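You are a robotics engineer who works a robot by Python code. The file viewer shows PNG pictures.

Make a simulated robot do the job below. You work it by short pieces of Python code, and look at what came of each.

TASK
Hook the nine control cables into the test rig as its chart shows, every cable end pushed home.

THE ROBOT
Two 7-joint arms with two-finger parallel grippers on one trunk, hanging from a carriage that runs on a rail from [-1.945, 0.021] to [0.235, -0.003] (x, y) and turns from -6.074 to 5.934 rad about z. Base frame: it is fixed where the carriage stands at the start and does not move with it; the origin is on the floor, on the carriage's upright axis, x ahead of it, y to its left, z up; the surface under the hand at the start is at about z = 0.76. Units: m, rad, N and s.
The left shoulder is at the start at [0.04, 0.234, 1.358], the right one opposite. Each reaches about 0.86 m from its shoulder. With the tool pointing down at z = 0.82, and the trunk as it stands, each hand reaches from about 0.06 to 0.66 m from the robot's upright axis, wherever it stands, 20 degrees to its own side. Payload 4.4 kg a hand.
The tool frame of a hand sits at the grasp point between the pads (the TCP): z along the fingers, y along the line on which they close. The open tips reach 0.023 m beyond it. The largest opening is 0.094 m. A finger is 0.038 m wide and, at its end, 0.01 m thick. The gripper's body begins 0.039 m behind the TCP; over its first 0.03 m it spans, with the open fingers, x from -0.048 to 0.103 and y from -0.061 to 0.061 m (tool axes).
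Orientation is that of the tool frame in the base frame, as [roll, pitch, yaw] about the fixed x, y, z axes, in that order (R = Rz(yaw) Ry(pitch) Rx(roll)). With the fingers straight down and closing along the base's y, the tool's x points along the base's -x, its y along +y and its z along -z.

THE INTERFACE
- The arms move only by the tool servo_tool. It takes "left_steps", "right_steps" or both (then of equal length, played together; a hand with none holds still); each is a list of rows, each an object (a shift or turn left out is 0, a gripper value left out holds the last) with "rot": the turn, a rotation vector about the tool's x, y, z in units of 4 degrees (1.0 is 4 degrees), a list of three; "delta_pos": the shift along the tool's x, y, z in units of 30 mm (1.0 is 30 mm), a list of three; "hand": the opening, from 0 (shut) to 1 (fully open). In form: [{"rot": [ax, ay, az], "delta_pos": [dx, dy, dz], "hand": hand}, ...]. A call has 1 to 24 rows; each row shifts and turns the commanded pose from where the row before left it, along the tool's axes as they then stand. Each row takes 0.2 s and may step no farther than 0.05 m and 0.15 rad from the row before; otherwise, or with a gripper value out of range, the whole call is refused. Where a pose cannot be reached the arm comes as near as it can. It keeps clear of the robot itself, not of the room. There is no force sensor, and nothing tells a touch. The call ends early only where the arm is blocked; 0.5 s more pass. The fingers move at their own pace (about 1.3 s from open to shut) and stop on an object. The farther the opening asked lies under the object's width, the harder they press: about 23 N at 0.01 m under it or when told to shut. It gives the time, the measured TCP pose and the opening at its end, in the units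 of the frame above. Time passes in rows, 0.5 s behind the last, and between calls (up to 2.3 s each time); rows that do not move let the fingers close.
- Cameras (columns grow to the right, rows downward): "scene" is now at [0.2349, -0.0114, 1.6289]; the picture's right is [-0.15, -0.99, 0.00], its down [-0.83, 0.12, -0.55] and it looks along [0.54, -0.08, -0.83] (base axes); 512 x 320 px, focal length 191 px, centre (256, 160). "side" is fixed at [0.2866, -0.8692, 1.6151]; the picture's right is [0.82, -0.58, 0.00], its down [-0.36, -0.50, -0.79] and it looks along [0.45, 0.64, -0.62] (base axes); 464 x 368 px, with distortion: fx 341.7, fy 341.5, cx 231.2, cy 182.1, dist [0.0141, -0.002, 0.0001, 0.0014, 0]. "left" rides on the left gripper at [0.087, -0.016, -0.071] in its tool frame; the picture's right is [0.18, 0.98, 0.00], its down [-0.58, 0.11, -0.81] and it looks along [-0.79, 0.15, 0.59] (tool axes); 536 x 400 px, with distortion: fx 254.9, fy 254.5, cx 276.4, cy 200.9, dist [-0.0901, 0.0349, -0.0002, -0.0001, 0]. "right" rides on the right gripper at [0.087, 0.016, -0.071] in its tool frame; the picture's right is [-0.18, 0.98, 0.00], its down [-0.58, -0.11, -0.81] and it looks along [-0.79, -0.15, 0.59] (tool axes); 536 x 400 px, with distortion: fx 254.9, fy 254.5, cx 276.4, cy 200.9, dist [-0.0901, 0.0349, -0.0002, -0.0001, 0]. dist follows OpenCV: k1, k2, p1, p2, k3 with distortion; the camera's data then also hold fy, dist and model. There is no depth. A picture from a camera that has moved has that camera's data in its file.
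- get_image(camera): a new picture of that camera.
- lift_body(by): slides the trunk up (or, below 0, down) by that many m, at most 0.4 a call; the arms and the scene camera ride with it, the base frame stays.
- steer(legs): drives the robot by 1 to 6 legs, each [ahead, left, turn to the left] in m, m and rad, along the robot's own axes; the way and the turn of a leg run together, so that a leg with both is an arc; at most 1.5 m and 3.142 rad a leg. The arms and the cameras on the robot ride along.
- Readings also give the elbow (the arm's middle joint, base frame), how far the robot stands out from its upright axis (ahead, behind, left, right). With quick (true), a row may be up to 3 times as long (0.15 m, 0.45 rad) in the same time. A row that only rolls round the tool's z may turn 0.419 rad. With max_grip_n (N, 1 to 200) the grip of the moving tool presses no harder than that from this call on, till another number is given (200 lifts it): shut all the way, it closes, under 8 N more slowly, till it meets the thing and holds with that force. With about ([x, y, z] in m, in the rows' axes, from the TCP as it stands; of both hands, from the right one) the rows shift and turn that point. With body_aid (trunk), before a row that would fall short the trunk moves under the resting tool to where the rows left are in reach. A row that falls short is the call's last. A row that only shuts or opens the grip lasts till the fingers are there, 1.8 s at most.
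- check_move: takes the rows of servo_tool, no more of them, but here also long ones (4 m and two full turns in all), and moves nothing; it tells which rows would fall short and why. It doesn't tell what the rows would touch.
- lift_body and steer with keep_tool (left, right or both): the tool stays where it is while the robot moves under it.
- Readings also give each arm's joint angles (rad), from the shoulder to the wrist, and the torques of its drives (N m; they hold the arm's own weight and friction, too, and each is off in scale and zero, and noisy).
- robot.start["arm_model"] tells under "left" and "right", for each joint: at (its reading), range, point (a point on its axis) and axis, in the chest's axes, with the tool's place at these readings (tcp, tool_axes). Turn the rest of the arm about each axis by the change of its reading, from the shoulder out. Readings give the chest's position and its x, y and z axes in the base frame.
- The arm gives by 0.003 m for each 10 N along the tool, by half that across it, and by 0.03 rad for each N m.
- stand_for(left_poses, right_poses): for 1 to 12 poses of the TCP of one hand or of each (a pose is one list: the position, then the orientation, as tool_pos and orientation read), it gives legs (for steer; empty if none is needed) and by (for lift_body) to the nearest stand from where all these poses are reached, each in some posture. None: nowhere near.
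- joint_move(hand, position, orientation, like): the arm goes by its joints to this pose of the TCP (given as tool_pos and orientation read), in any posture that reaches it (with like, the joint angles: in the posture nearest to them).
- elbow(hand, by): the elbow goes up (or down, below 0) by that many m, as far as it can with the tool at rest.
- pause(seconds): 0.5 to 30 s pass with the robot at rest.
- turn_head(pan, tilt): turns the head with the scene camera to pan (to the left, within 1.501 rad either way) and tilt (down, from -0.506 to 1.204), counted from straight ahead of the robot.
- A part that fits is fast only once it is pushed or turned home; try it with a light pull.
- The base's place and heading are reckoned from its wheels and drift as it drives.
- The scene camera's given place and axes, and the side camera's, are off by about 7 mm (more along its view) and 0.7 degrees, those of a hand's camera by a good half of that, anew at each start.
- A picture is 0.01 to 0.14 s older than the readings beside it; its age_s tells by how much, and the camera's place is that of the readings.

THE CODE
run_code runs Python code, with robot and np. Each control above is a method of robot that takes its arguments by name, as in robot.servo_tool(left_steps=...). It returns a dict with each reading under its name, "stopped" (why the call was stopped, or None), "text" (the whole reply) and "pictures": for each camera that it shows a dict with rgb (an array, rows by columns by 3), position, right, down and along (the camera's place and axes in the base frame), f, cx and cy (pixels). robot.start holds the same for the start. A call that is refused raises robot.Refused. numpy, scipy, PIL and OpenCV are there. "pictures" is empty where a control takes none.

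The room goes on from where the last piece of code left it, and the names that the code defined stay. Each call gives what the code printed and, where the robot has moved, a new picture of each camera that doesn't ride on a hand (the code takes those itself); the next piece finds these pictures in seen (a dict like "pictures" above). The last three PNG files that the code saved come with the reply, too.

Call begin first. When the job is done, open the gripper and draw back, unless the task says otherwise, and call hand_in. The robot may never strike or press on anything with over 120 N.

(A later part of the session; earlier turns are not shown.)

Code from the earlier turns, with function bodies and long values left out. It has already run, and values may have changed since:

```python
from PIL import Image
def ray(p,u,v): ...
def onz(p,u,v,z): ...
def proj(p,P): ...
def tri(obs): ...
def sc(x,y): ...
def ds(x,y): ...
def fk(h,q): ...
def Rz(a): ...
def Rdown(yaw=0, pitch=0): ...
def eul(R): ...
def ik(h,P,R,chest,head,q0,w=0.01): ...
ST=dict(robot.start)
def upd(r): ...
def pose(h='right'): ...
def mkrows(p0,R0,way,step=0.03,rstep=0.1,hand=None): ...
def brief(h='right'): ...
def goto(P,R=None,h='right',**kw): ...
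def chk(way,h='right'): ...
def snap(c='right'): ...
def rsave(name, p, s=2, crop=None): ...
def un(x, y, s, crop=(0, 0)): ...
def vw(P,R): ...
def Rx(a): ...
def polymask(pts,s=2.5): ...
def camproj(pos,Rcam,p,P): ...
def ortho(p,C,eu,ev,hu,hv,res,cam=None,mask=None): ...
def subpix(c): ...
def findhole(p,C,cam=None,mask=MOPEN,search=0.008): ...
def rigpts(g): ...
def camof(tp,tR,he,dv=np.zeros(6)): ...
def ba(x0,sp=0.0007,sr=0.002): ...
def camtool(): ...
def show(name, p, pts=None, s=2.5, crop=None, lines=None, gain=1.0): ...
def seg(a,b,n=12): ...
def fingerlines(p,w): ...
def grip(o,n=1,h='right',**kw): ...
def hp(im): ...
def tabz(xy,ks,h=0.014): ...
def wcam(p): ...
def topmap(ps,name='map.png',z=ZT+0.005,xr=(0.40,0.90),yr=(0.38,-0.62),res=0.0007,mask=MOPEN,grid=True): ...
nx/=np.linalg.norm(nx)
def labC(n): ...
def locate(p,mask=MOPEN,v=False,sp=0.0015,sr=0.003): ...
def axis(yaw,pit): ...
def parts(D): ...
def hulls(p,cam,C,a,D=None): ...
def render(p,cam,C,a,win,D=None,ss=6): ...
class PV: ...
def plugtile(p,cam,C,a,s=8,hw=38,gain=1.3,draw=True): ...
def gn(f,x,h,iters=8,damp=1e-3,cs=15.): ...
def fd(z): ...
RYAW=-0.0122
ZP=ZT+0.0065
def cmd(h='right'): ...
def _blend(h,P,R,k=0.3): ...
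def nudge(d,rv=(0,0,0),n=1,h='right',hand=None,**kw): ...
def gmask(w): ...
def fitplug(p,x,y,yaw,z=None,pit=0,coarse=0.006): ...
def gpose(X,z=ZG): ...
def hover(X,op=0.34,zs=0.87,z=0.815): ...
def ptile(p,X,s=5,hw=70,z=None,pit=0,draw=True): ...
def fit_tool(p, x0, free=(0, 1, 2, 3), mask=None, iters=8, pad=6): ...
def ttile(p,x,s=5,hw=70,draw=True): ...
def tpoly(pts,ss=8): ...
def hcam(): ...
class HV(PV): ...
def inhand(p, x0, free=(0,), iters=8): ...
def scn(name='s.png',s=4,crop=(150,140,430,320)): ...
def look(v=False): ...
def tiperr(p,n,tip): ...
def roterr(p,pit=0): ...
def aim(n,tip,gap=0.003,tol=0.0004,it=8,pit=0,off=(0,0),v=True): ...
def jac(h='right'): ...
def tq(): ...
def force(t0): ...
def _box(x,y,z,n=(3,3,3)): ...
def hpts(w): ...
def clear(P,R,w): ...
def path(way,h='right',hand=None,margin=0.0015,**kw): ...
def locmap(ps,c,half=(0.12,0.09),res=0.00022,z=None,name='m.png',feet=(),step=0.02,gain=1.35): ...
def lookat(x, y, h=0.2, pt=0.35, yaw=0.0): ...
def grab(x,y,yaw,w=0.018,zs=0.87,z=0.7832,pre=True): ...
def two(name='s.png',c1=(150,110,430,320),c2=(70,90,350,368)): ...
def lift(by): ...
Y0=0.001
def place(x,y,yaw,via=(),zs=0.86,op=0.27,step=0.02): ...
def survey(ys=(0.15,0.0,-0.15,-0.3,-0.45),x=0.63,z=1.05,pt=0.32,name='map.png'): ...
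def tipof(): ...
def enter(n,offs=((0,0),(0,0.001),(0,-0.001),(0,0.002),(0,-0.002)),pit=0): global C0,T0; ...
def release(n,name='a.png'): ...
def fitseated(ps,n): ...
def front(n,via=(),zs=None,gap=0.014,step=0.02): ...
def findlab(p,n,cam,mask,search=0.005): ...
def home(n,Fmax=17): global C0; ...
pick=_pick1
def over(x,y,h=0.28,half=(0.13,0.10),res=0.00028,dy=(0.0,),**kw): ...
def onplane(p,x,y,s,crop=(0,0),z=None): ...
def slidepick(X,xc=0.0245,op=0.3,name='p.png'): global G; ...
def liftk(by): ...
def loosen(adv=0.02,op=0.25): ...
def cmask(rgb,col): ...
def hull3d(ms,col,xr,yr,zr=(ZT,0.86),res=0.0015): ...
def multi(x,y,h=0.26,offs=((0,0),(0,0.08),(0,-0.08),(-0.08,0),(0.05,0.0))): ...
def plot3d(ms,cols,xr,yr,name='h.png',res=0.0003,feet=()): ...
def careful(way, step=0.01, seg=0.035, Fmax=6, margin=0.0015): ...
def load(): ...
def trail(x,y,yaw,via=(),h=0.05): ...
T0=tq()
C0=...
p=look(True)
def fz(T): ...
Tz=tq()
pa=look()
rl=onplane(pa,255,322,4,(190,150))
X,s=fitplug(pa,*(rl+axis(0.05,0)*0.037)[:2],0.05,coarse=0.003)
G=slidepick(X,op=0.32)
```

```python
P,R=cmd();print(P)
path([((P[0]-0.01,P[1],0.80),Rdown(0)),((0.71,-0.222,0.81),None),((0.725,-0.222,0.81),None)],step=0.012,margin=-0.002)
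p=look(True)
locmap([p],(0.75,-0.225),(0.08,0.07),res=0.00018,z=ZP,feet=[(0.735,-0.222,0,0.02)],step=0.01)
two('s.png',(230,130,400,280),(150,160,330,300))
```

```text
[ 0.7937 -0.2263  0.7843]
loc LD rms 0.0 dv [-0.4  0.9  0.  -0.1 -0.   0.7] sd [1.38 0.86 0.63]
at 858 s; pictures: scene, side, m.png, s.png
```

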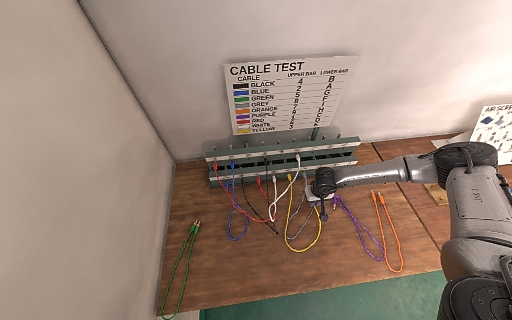

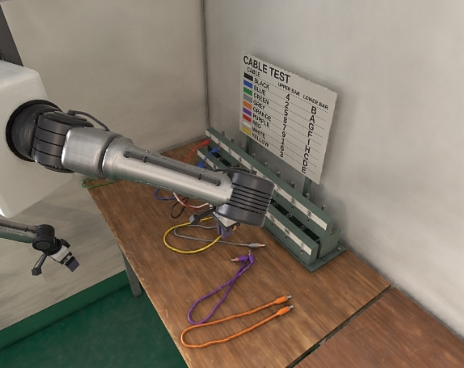

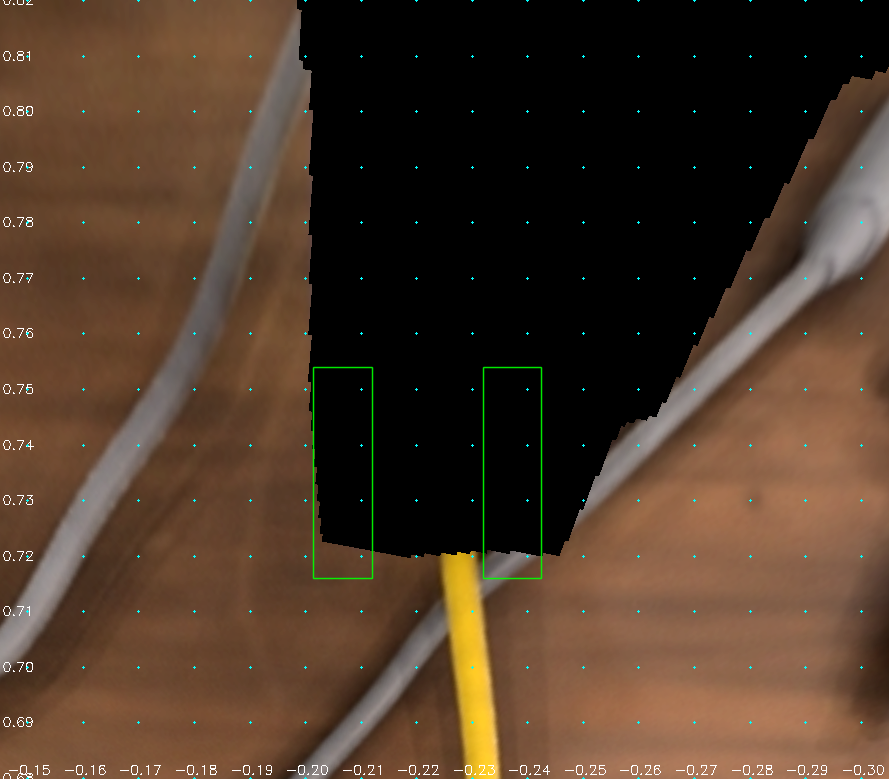

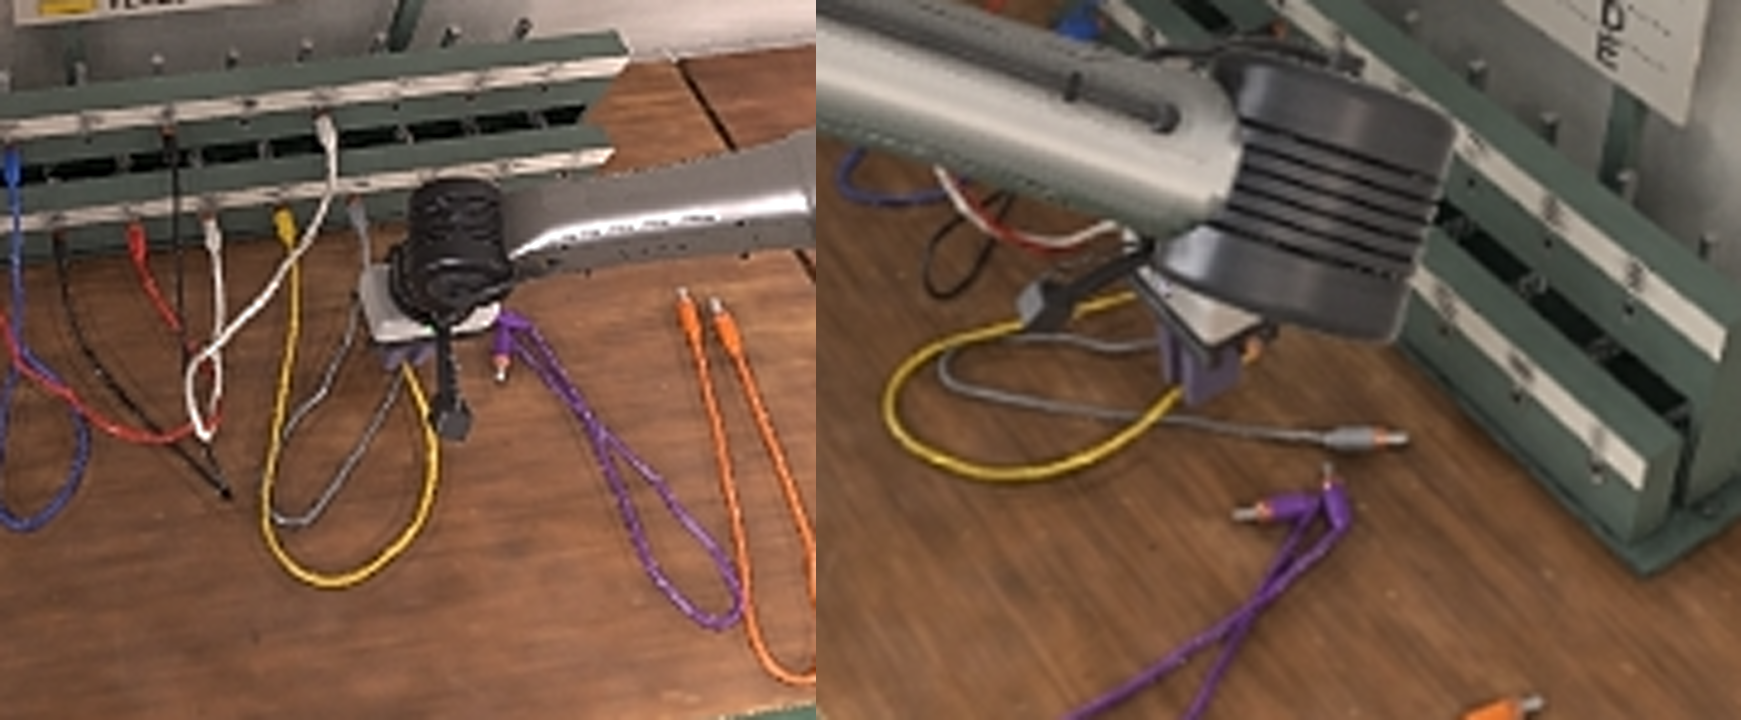

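```python
def down(x,y,zs=(0.799,0.793,0.788,0.7843)):
    path([((x,y,zs[0]),None)],step=0.008,margin=-0.002);Tz=tq()
    for z in zs[1:]:
        path([((x,y,z),None)],step=0.006,margin=-0.002);F=force(Tz)
        if abs(F[2])>7 or pose()[0][2]>z+0.003:
            path([((x,y,z+0.012),None)],step=0.012,margin=-0.002);raise Exception(f'touch {z} {F}')
def heldfit(x0=0.025,span=0.014,name='p.png'):
    global G
    p3=look();zr=ZP-p3['vp'][2]+0.0005
    c=[inhand(p3,[x0+d,Y0,zr,0,0]) for d in np.arange(-span,span+1e-4,0.0035)]
    c.sort(key=lambda t:t[1]);xi,si,_=c[0];print([(round(t[0][0]*1e3,1),round(t[1],1)) for t in c],'zr',round(zr*1e3,2),'w',ST['right_grip_width'])
    G=dict(open=xi,z=zr,x=xi[0],p=p3,w=ST['right_grip_width'])
    Image.fromarray(np.hstack([ttile(p3,xi,4,60),ttile(p3,xi,4,60,False)])).save(name);return G
def regrip(adv,op=0.19):
    _,R=cmd();a=-R[:,0];grip(op,1);nudge(a*adv,n=2);grip(0,2)
path([((0.752,-0.226,0.81),None)],step=0.012);down(0.752,-0.226)
regrip(0.028);G=heldfit(0.028)
```

```text
[(np.float64(42.0), np.float64(3.8)), (np.float64(40.7), np.float64(3.8)), (np.float64(40.2), np.float64(3.9)), (np.float64(18.9), np.float64(5.5)), (np.float64(30.0), np.float64(5.7)), (np.float64(18.0), np.float64(6.7)), (np.float64(17.6), np.float64(6.8)), (np.float64(17.4), np.float64(6.9)), (np.float64(17.2), np.float64(6.9))] zr -15.95 w 0.0123
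at 865 s; pictures: scene, side, p.png
```

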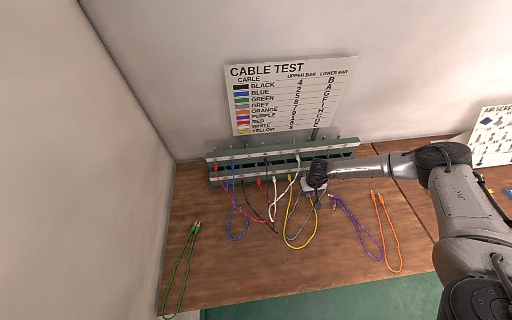

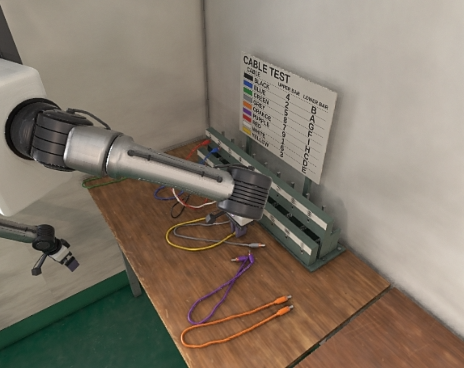

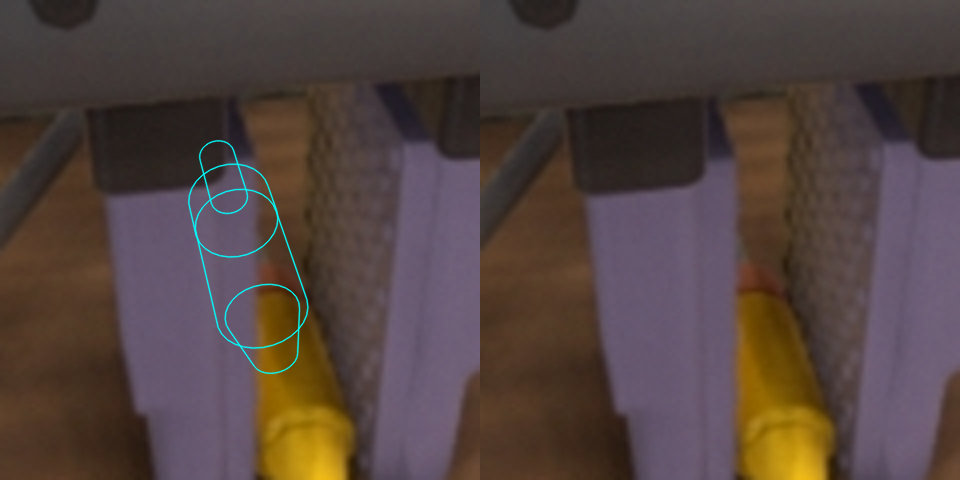

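```python
regrip(-0.0065);G=heldfit(0.024,0.007)
```

```text
[(np.float64(32.7), np.float64(4.3)), (np.float64(22.5), np.float64(5.2)), (np.float64(22.5), np.float64(5.2)), (np.float64(22.5), np.float64(5.2)), (np.float64(16.9), np.float64(9.1))] zr -16.14 w 0.012
at 867 s; pictures: scene, side, p.png
```

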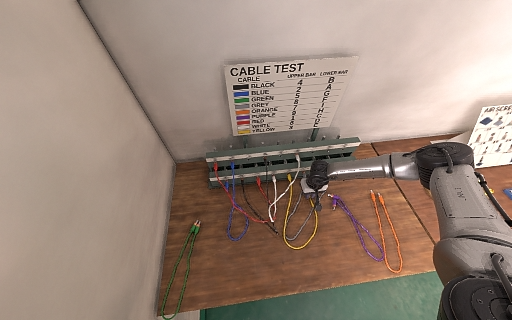

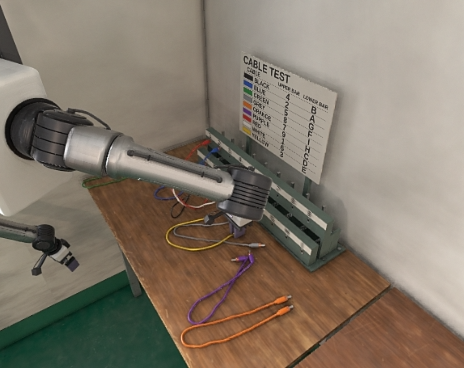

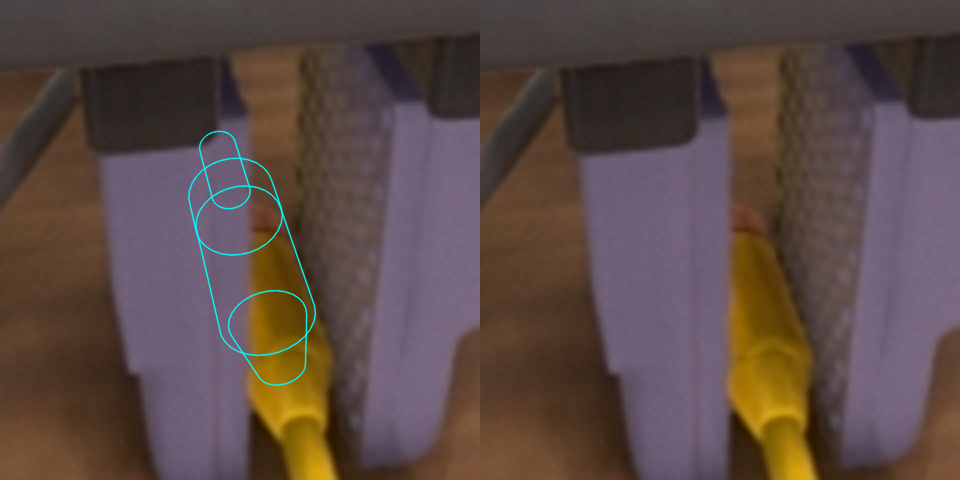

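```python
G=heldfit(0.0225,0.0)
P,R=cmd()
careful([((P[0]-0.01,P[1],0.83),None),((0.72,-0.21,0.90),None)])
two('s.png',(130,90,400,320),(70,60,350,340))
```

```text
[(np.float64(22.5), np.float64(5.0))] zr -16.14 w 0.012
loads [0.8, 0.6, 0.9, 1.2, 0.7]
at 873 s; pictures: scene, side, p.png, s.png
```

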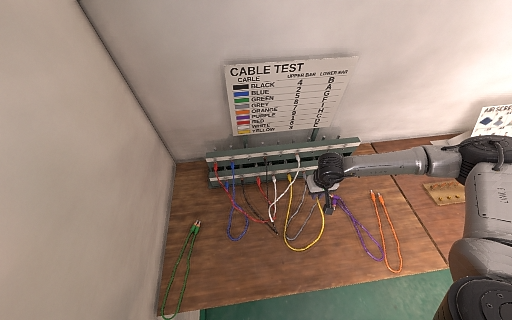

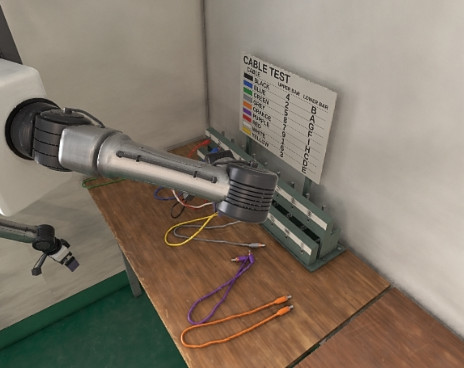

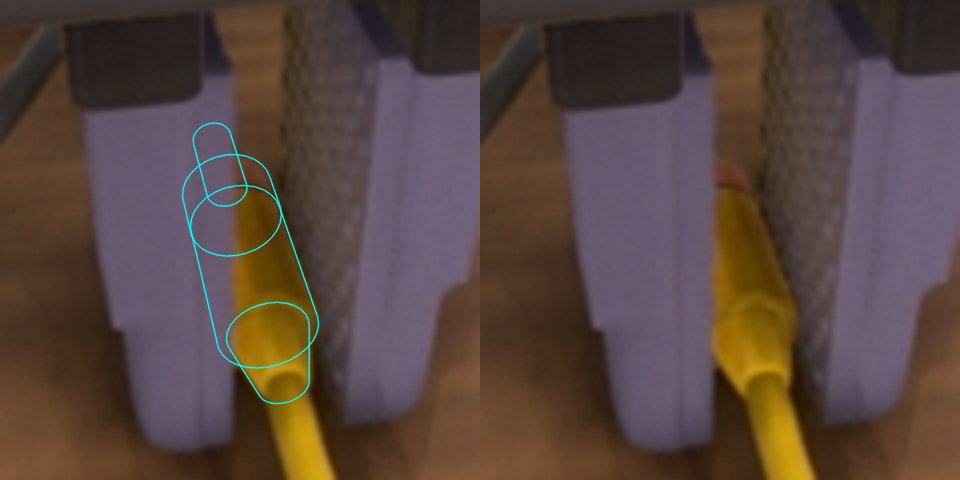

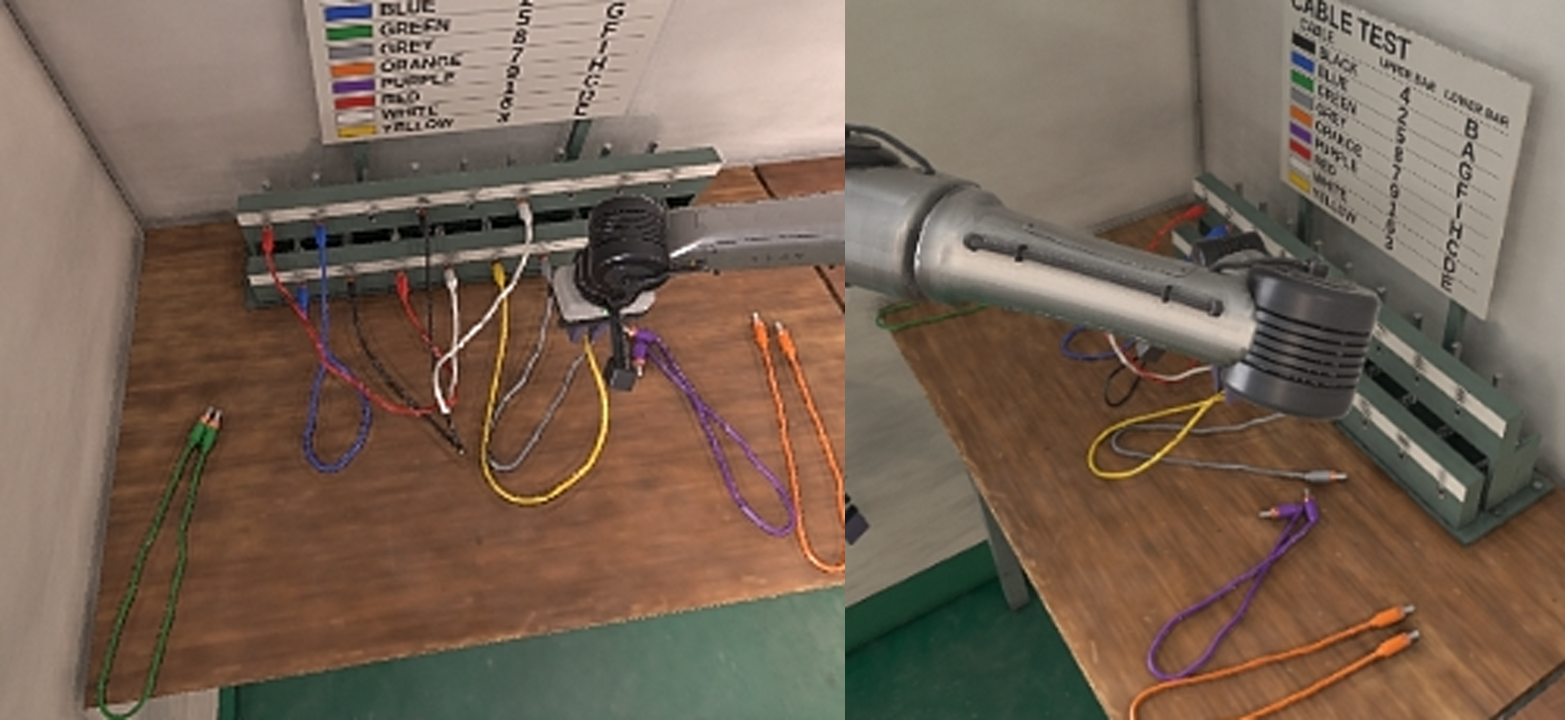

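```python
careful([((0.69,-0.17,0.97),None),((0.70,-0.05,0.985),None),((0.76,0.015,0.97),None),((0.83,0.022,0.93),Rdown(RYAW))])
two('s.png',(130,90,400,320),(70,60,350,340));show('r.png',look(),s=2,gain=1.3)
```

```text
loads [0.8, 0.6, 0.8, 0.7, 0.9, 0.3, 0.6, 0.3, 0.1, 0.6, 0.4, 0.4, 0.9]
at 887 s; pictures: scene, side, s.png, r.png
```

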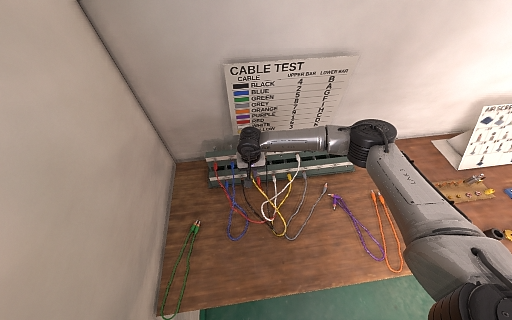

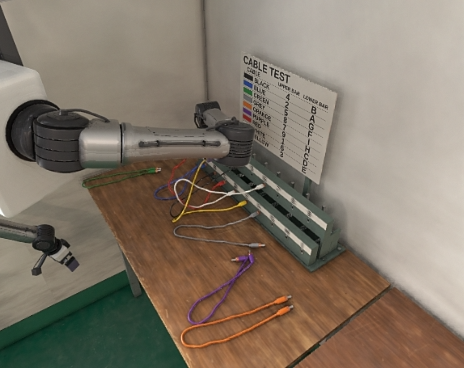

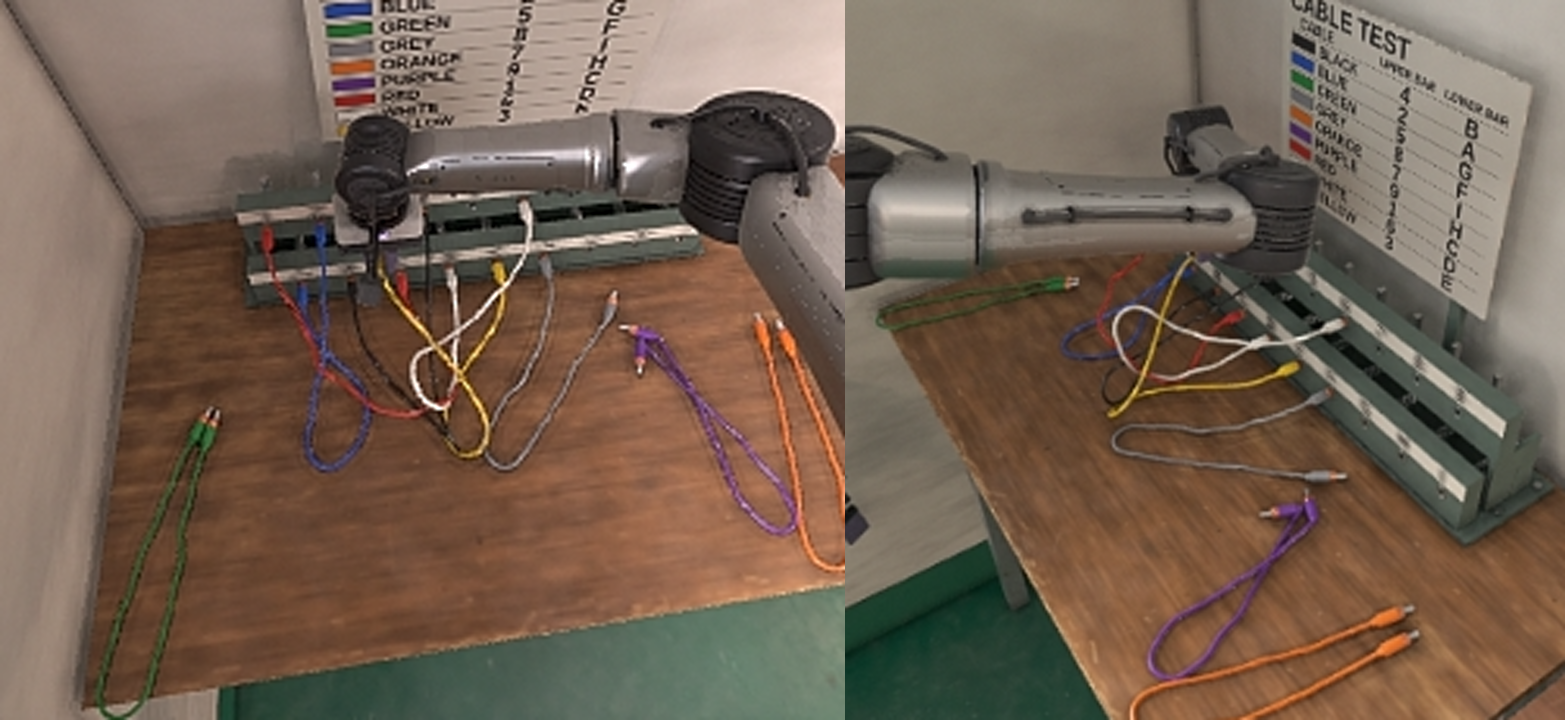

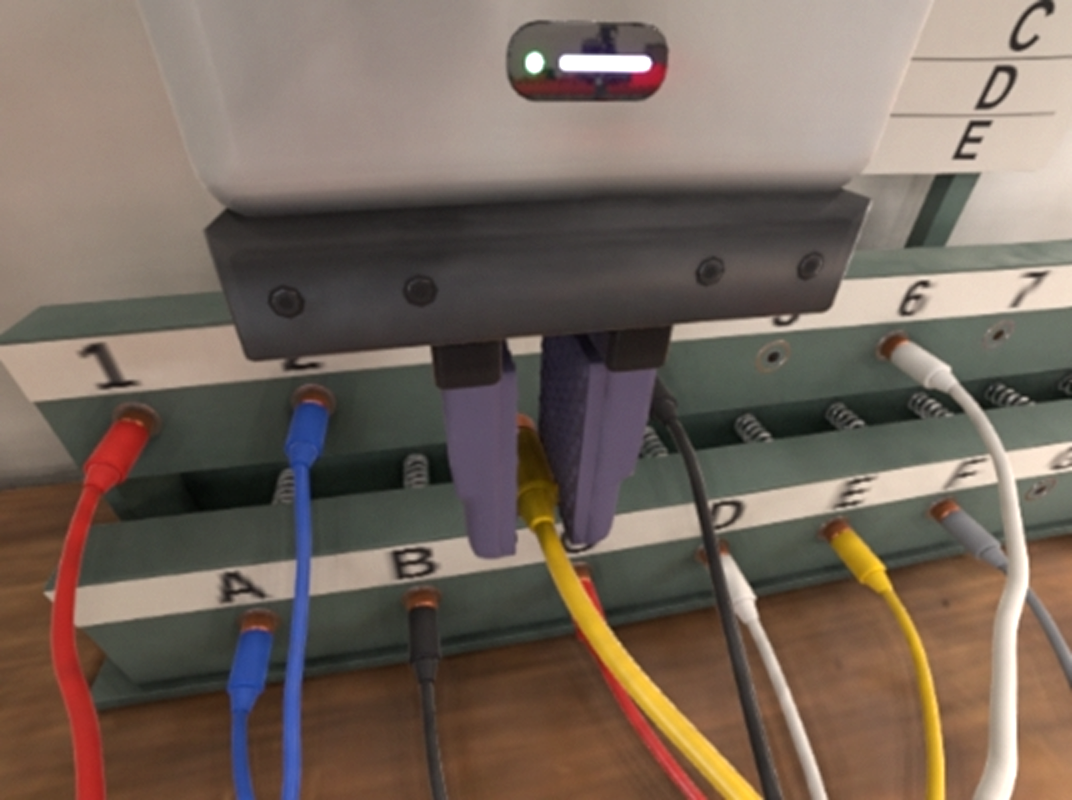

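```python
def enter(n,offs=((0,0),),pit=0):
    global T0,C0
    tip=tipof()
    for off in offs:
        p,ok=aim(n,tip,gap=0.003,off=off,pit=pit,v=False,tol=0.0005)
        T0=tq();e=tiperr(p,n,tip);C0=e[0];print('aimed',ok,(e*1e3).round(2),p['n'],(p['sd']*1e3).round(2))
        for k in range(4):
            d=0.0015-C0 if k==0 else 0.0025
            nudge(nx*d);C0+=d;p=look();e=tiperr(p,n,tip);F=force(T0)
            print('   ',round(C0*1e3,1),(e*1e3).round(2),F.round(1))
            if k>=2 and e[0]>0.0042: return True
            if F[0]>6.5: break
        nudge(-nx*(C0+0.003),n=2)
    return False
if front('3',zs=0.91) and enter('3') and home('3'): release('3')
```

```text
loc LA LB LC LE L5 5 L6 rms 0.09 dv [ 0.6 -0.4  0.7  0.4 -3.1  0.8] sd [0.12 0.1  0.11]
in hand x 22.42 was 22.51 pitch fit -0.01 w 0.012
aimed True [-3.45 -0.   -0.11] 6 [0.12 0.09 0.1 ]
    1.5 [ 1.89 -1.    0.37] [-0.  -0.3  0.4]
    4.0 [ 2.94 -0.31  0.64] [ 0.9 -1.4 -0.1]
    6.5 [ 5.94 -0.1   0.63] [ 2.3 -1.2 -1.9]
push 10:8.1/5N 12:9.1/8N 16:13.2/8N 17:13.1/8N 19:14.1/11N 20:14.2/15N 22:14.5/17N 23:14.7/20N end [14.7   0.17 -0.47]
relaxed [14.71  0.16 -0.43] [ 2.  -1.4  0.5]
seated 3 [-0.39  0.    0.  ] [-0.01   0.003] 10.9 [5, 7, 9]
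at 902 s; pictures: scene, side, g.png, a.png
```

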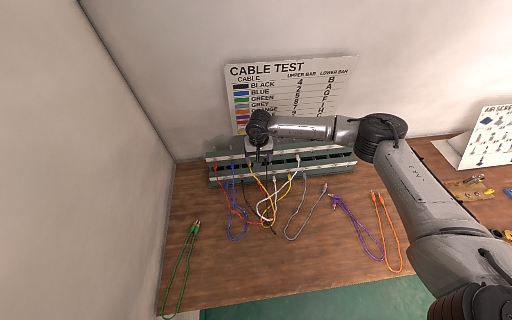

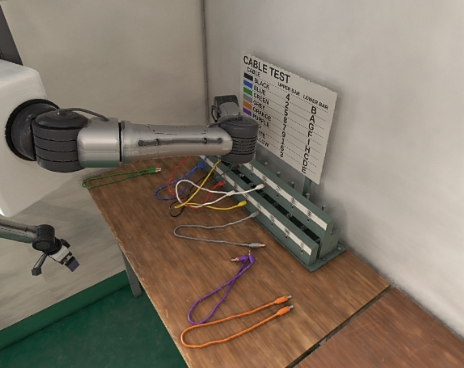

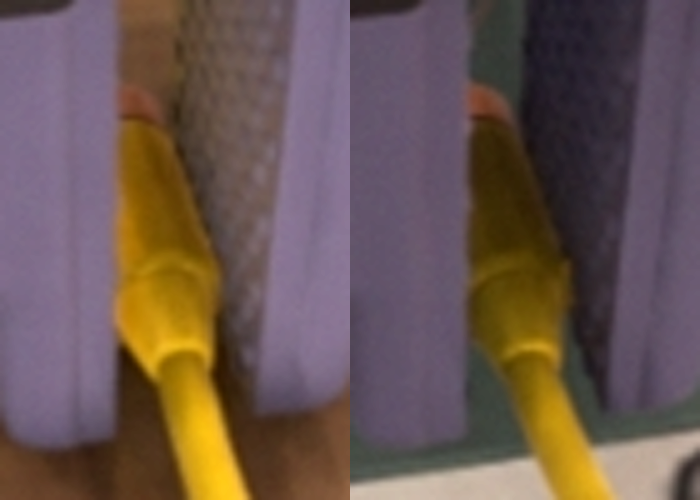

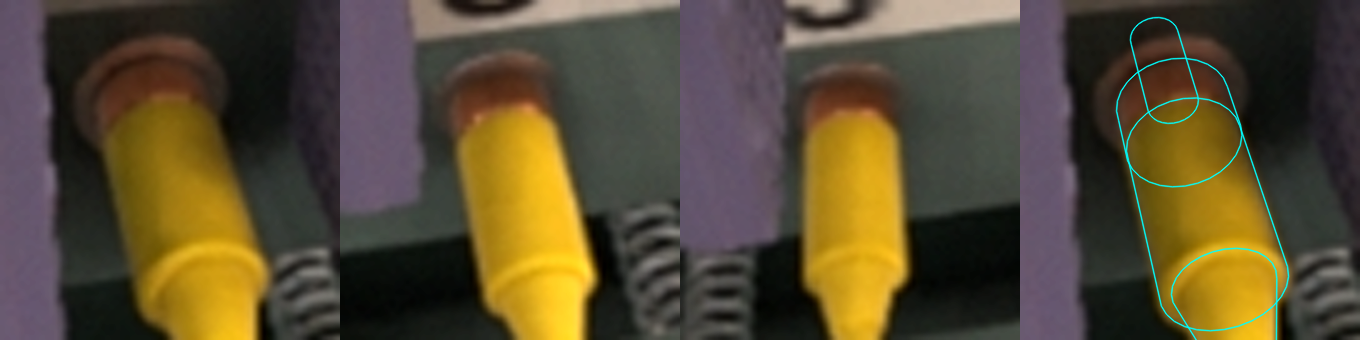

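```python
P,_=cmd();path([((P[0]-0.05,P[1],1.0),None),((0.72,-0.25,1.03),Rdown(0,0.2))],step=0.035)
m=over(0.71,-0.43,h=0.27,half=(0.16,0.11),res=0.0003,dy=(0.05,-0.03));print(brief())
print(chk([((0.71,-0.49,0.87),Rdown(0)),((0.71,-0.49,0.785),None)])['text'][:600])
```

```text
t=907.3 right p=[ 0.6831 -0.4794  0.9304] e=[ 3.138 -0.305 -3.139] w=0.0938 q=[ 1.08  1.76 -1.69  1.76 -1.46  1.25 -2.79] el=[ 0.473 -0.561  1.27 ] out=[0.321, 0.176, 0.417, 0.692] cz=1.2541 stop=None
every row is in reach
at 907 s; pictures: scene, side, m.png
```

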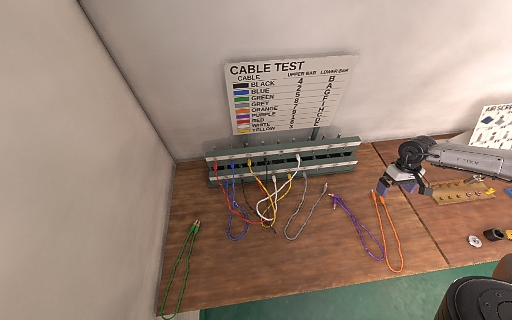

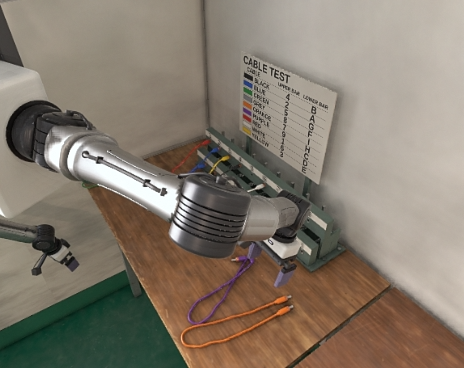

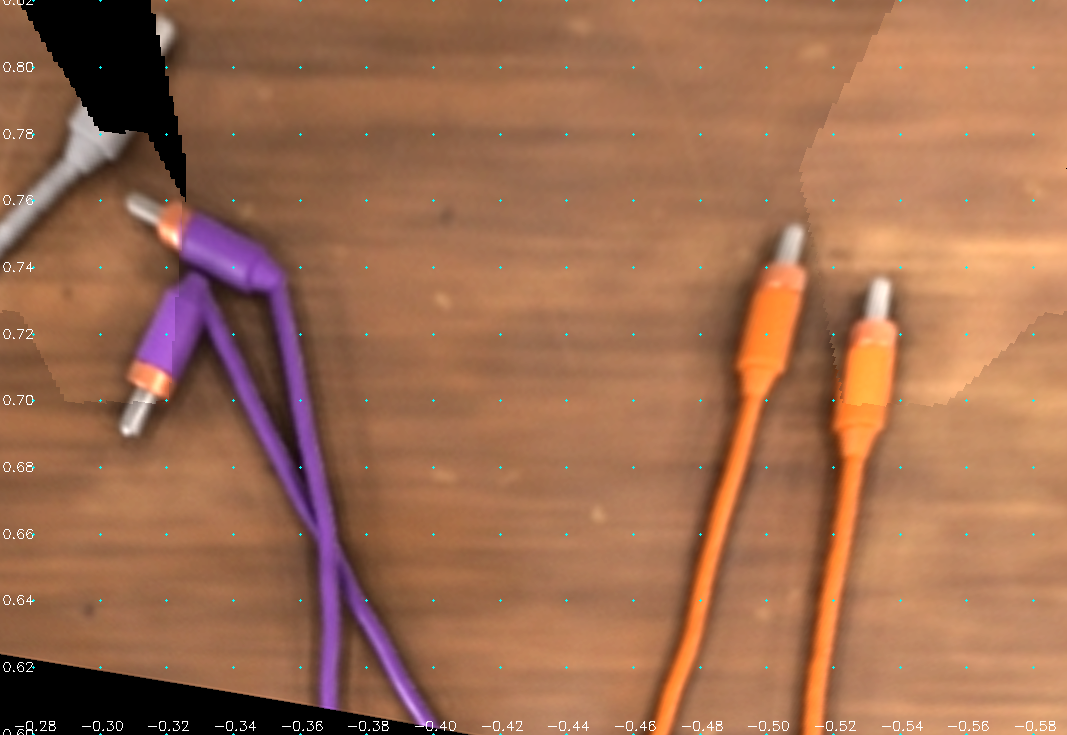

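```python
path([((0.70,-0.49,0.90),Rdown(0))],hand=0.26,step=0.02)
G=pick([0.740,-0.506,-0.22],op=0.26,zs=0.87)
```

```text
hover [ 0.7379 -0.5056 -0.2277] 5.7
pick [ 0.7381 -0.5056 -0.2279] open fit [ 24.15   0.96 -16.04 -12.42   0.  ] 9.5 zr -16.4 n 0 w 0.0119 held x 24.15 8.1
at 914 s; pictures: scene, side, p.png
```

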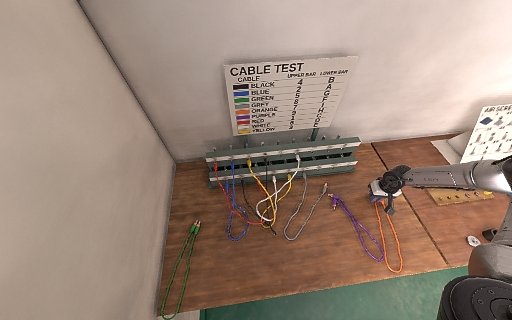

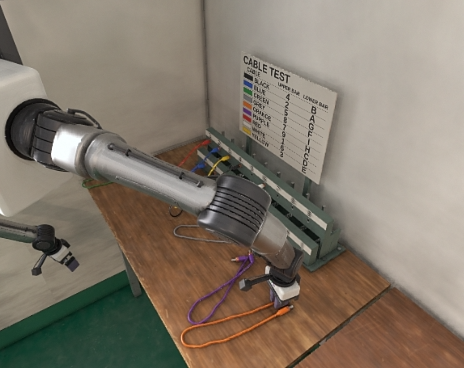

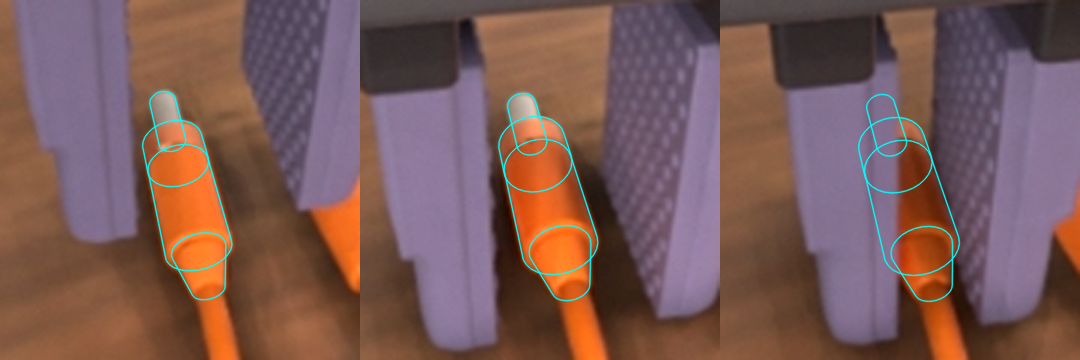

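```python
ok=front('I',via=[((0.78,-0.47,0.83),Rdown(-0.1))],zs=0.83)
two('s.png',(230,110,440,300),(130,160,350,368))
if ok and enter('I') and home('I'): release('I')
```

```text
loc LG G H rms 0.04 dv [-1.7  0.6  0.  -0.  -1.1  0.4] sd [0.42 0.13 0.34]
in hand x 25.22 was 24.15 pitch fit -0.029 w 0.0119
aimed True [-2.98 -0.07 -0.21] 2 [0.47 0.11 0.36]
    1.5 [1.68 0.07 0.25] [ 0.8  0.3 -0.4]
    4.0 [ 2.02 -0.13  0.94] [ 1.4  1.3 -0.6]
    6.5 [5.22 0.01 0.72] [ 2.3  0.9 -2.8]
push 10:7.2/5N 12:8.0/8N 16:9.2/11N 17:12.1/9N 19:12.9/9N 20:13.2/12N 22:13.1/17N 23:13.4/19N end [13.42 -0.05  0.44]
relaxed [13.42 -0.05  0.51] [0.3 2.1 1.8]
seated I [-0.39  0.    0.  ] [-0.023 -0.029] 12.2 [2, 7, 5]
at 935 s; pictures: scene, side, g.png, s.png, a.png
```

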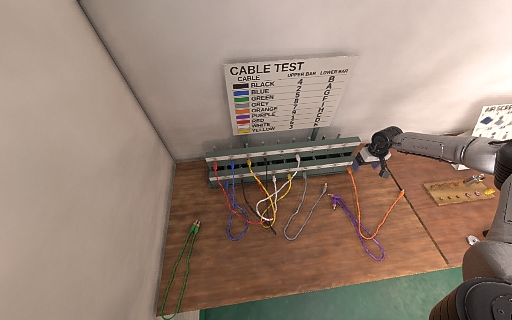

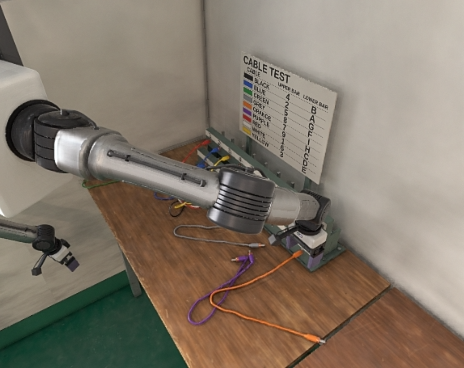

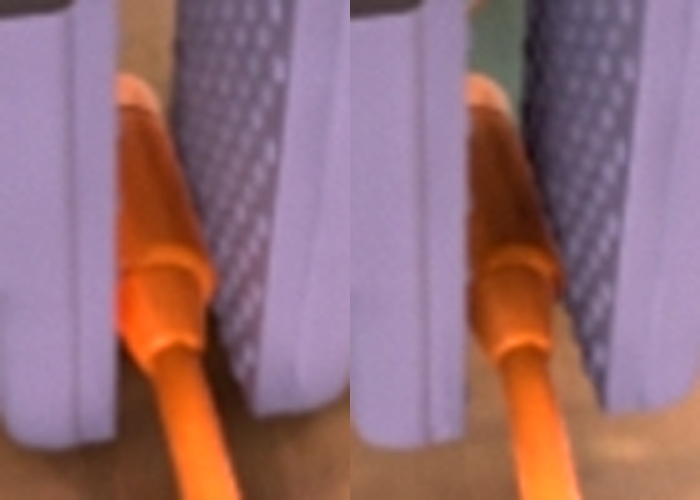

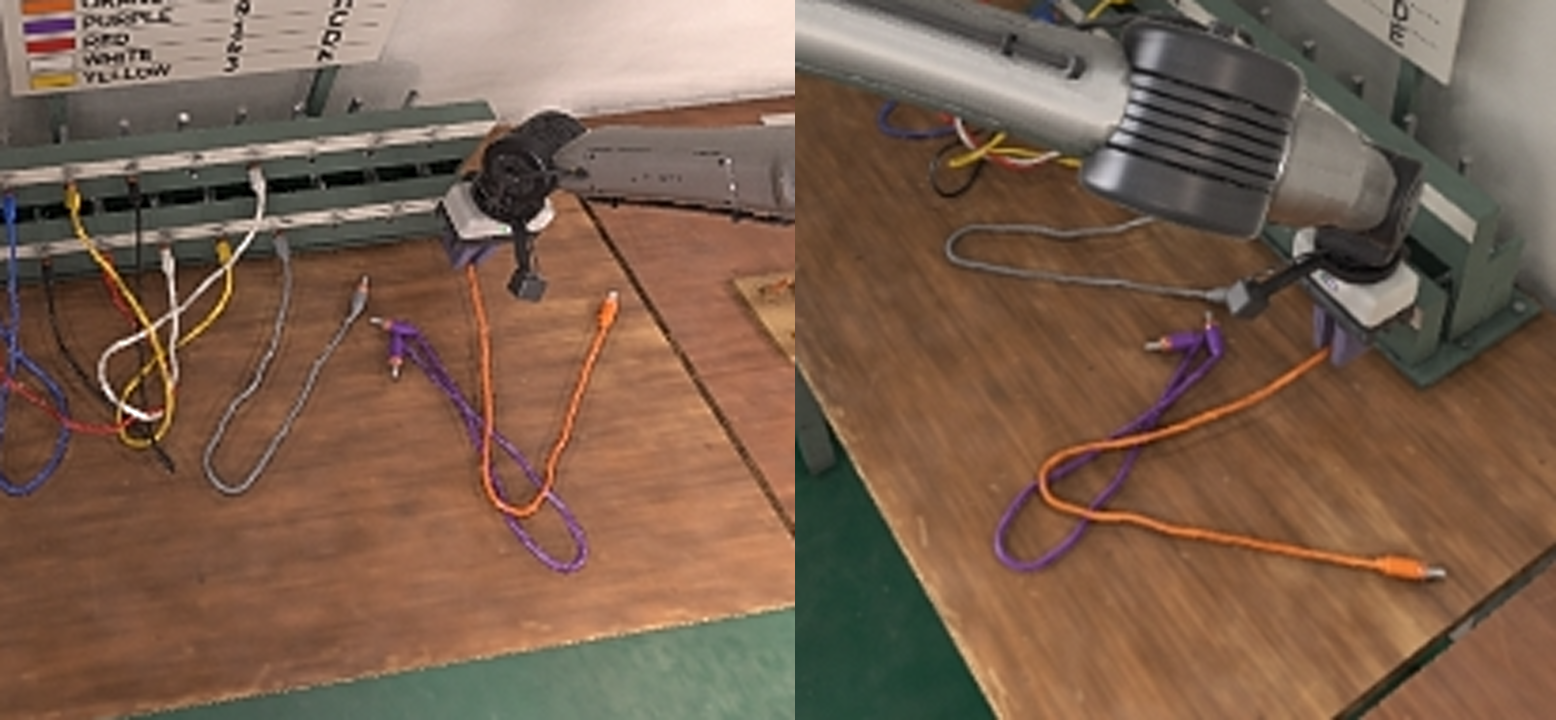

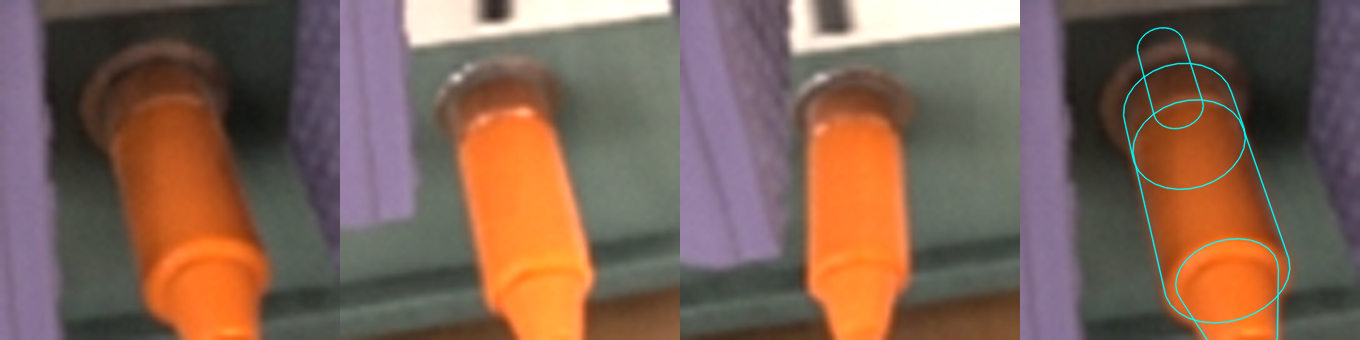

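```python
P,_=cmd();path([((P[0]-0.04,P[1]+0.02,0.93),None)],step=0.03)
ms=multi(0.68,-0.36,h=0.27,offs=((0,-0.07),(0,0.0),(0,0.08),(-0.1,0)))
locmap([ms[1],ms[0],ms[2],ms[3]],(0.70,-0.35),(0.14,0.15),res=0.0003,z=ZP)
V=plot3d(ms,['orange','grey','purple'],(0.55,0.86),(-0.50,-0.2),res=0.0004)
```

```text
at 941 s; pictures: scene, side, m.png, h.png
```

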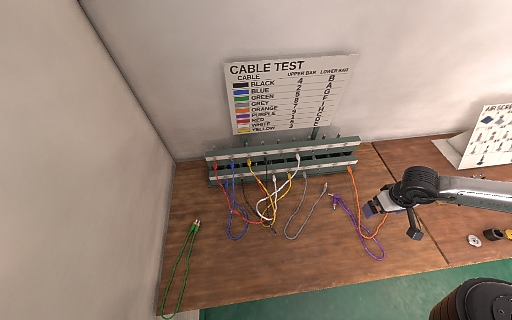

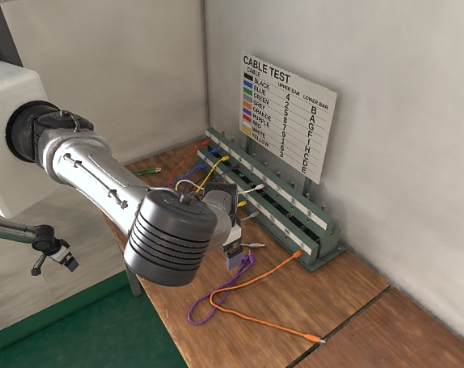

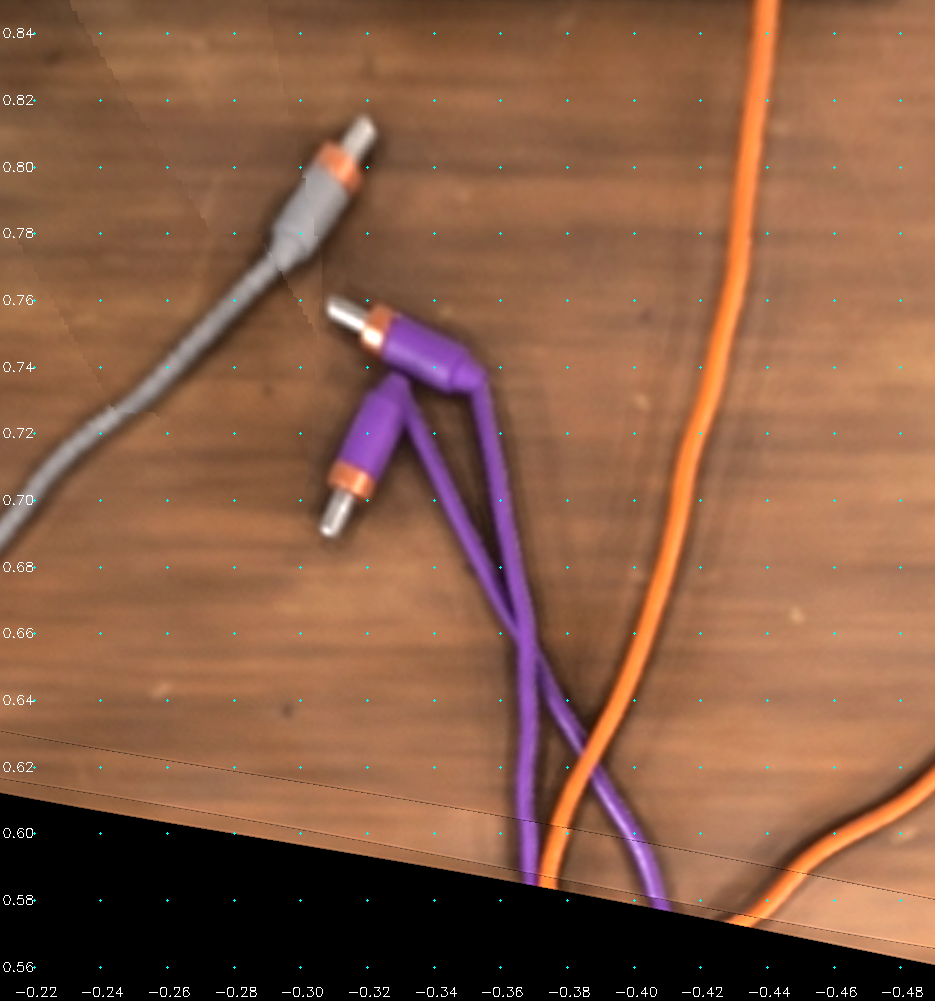

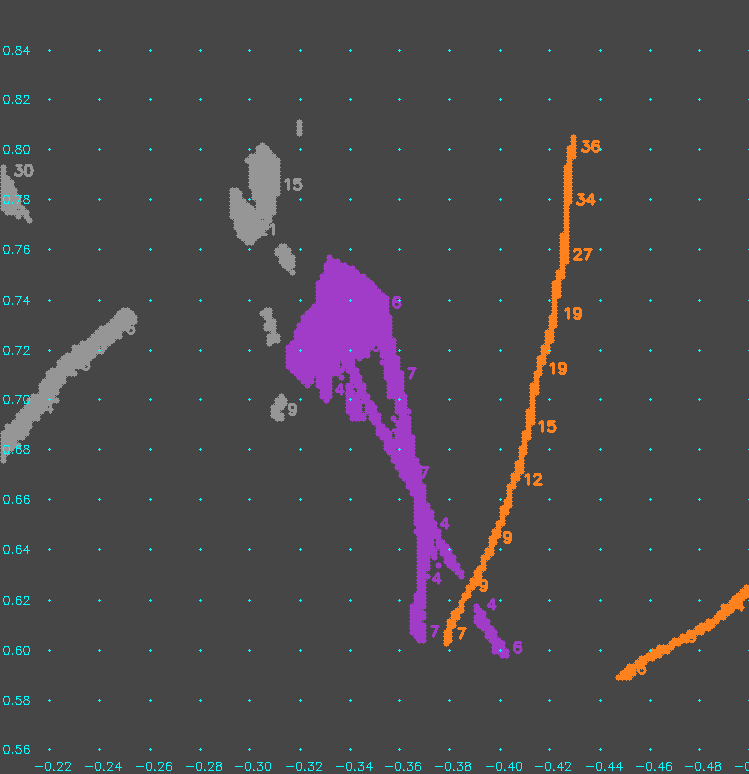

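```python
path([((0.68,-0.32,0.90),Rdown(-0.43))],hand=0.21,step=0.03)
path([((0.696,-0.311,0.815),None)],step=0.02)
p=look(True);X,s=fitplug(p,0.7025,-0.314,2.712);print(X,s)
a=axis(X[2],0);n=np.array([-a[1],a[0],0]);Pg=np.array([X[0],X[1],0])+a*0.0065+n*Y0
locmap([p],(0.71,-0.325),(0.07,0.05),res=0.00015,z=ZP,feet=[(Pg[0],Pg[1],X[2],0.0197)],step=0.01);print(Pg,p['dv'],Y0)
```

```text
loc LF 7 rms 0.02 dv [-0.5  0.7 -0.   1.2  0.1 -0.2] sd [0.61 0.48 0.6 ]
[ 0.7029 -0.3149  2.6949] 17.195583091789143
[ 0.6966 -0.3129  0.    ] [-0.0005  0.0007 -0.      0.0012  0.0001 -0.0002] 0.001
at 944 s; pictures: scene, side, m.png
```

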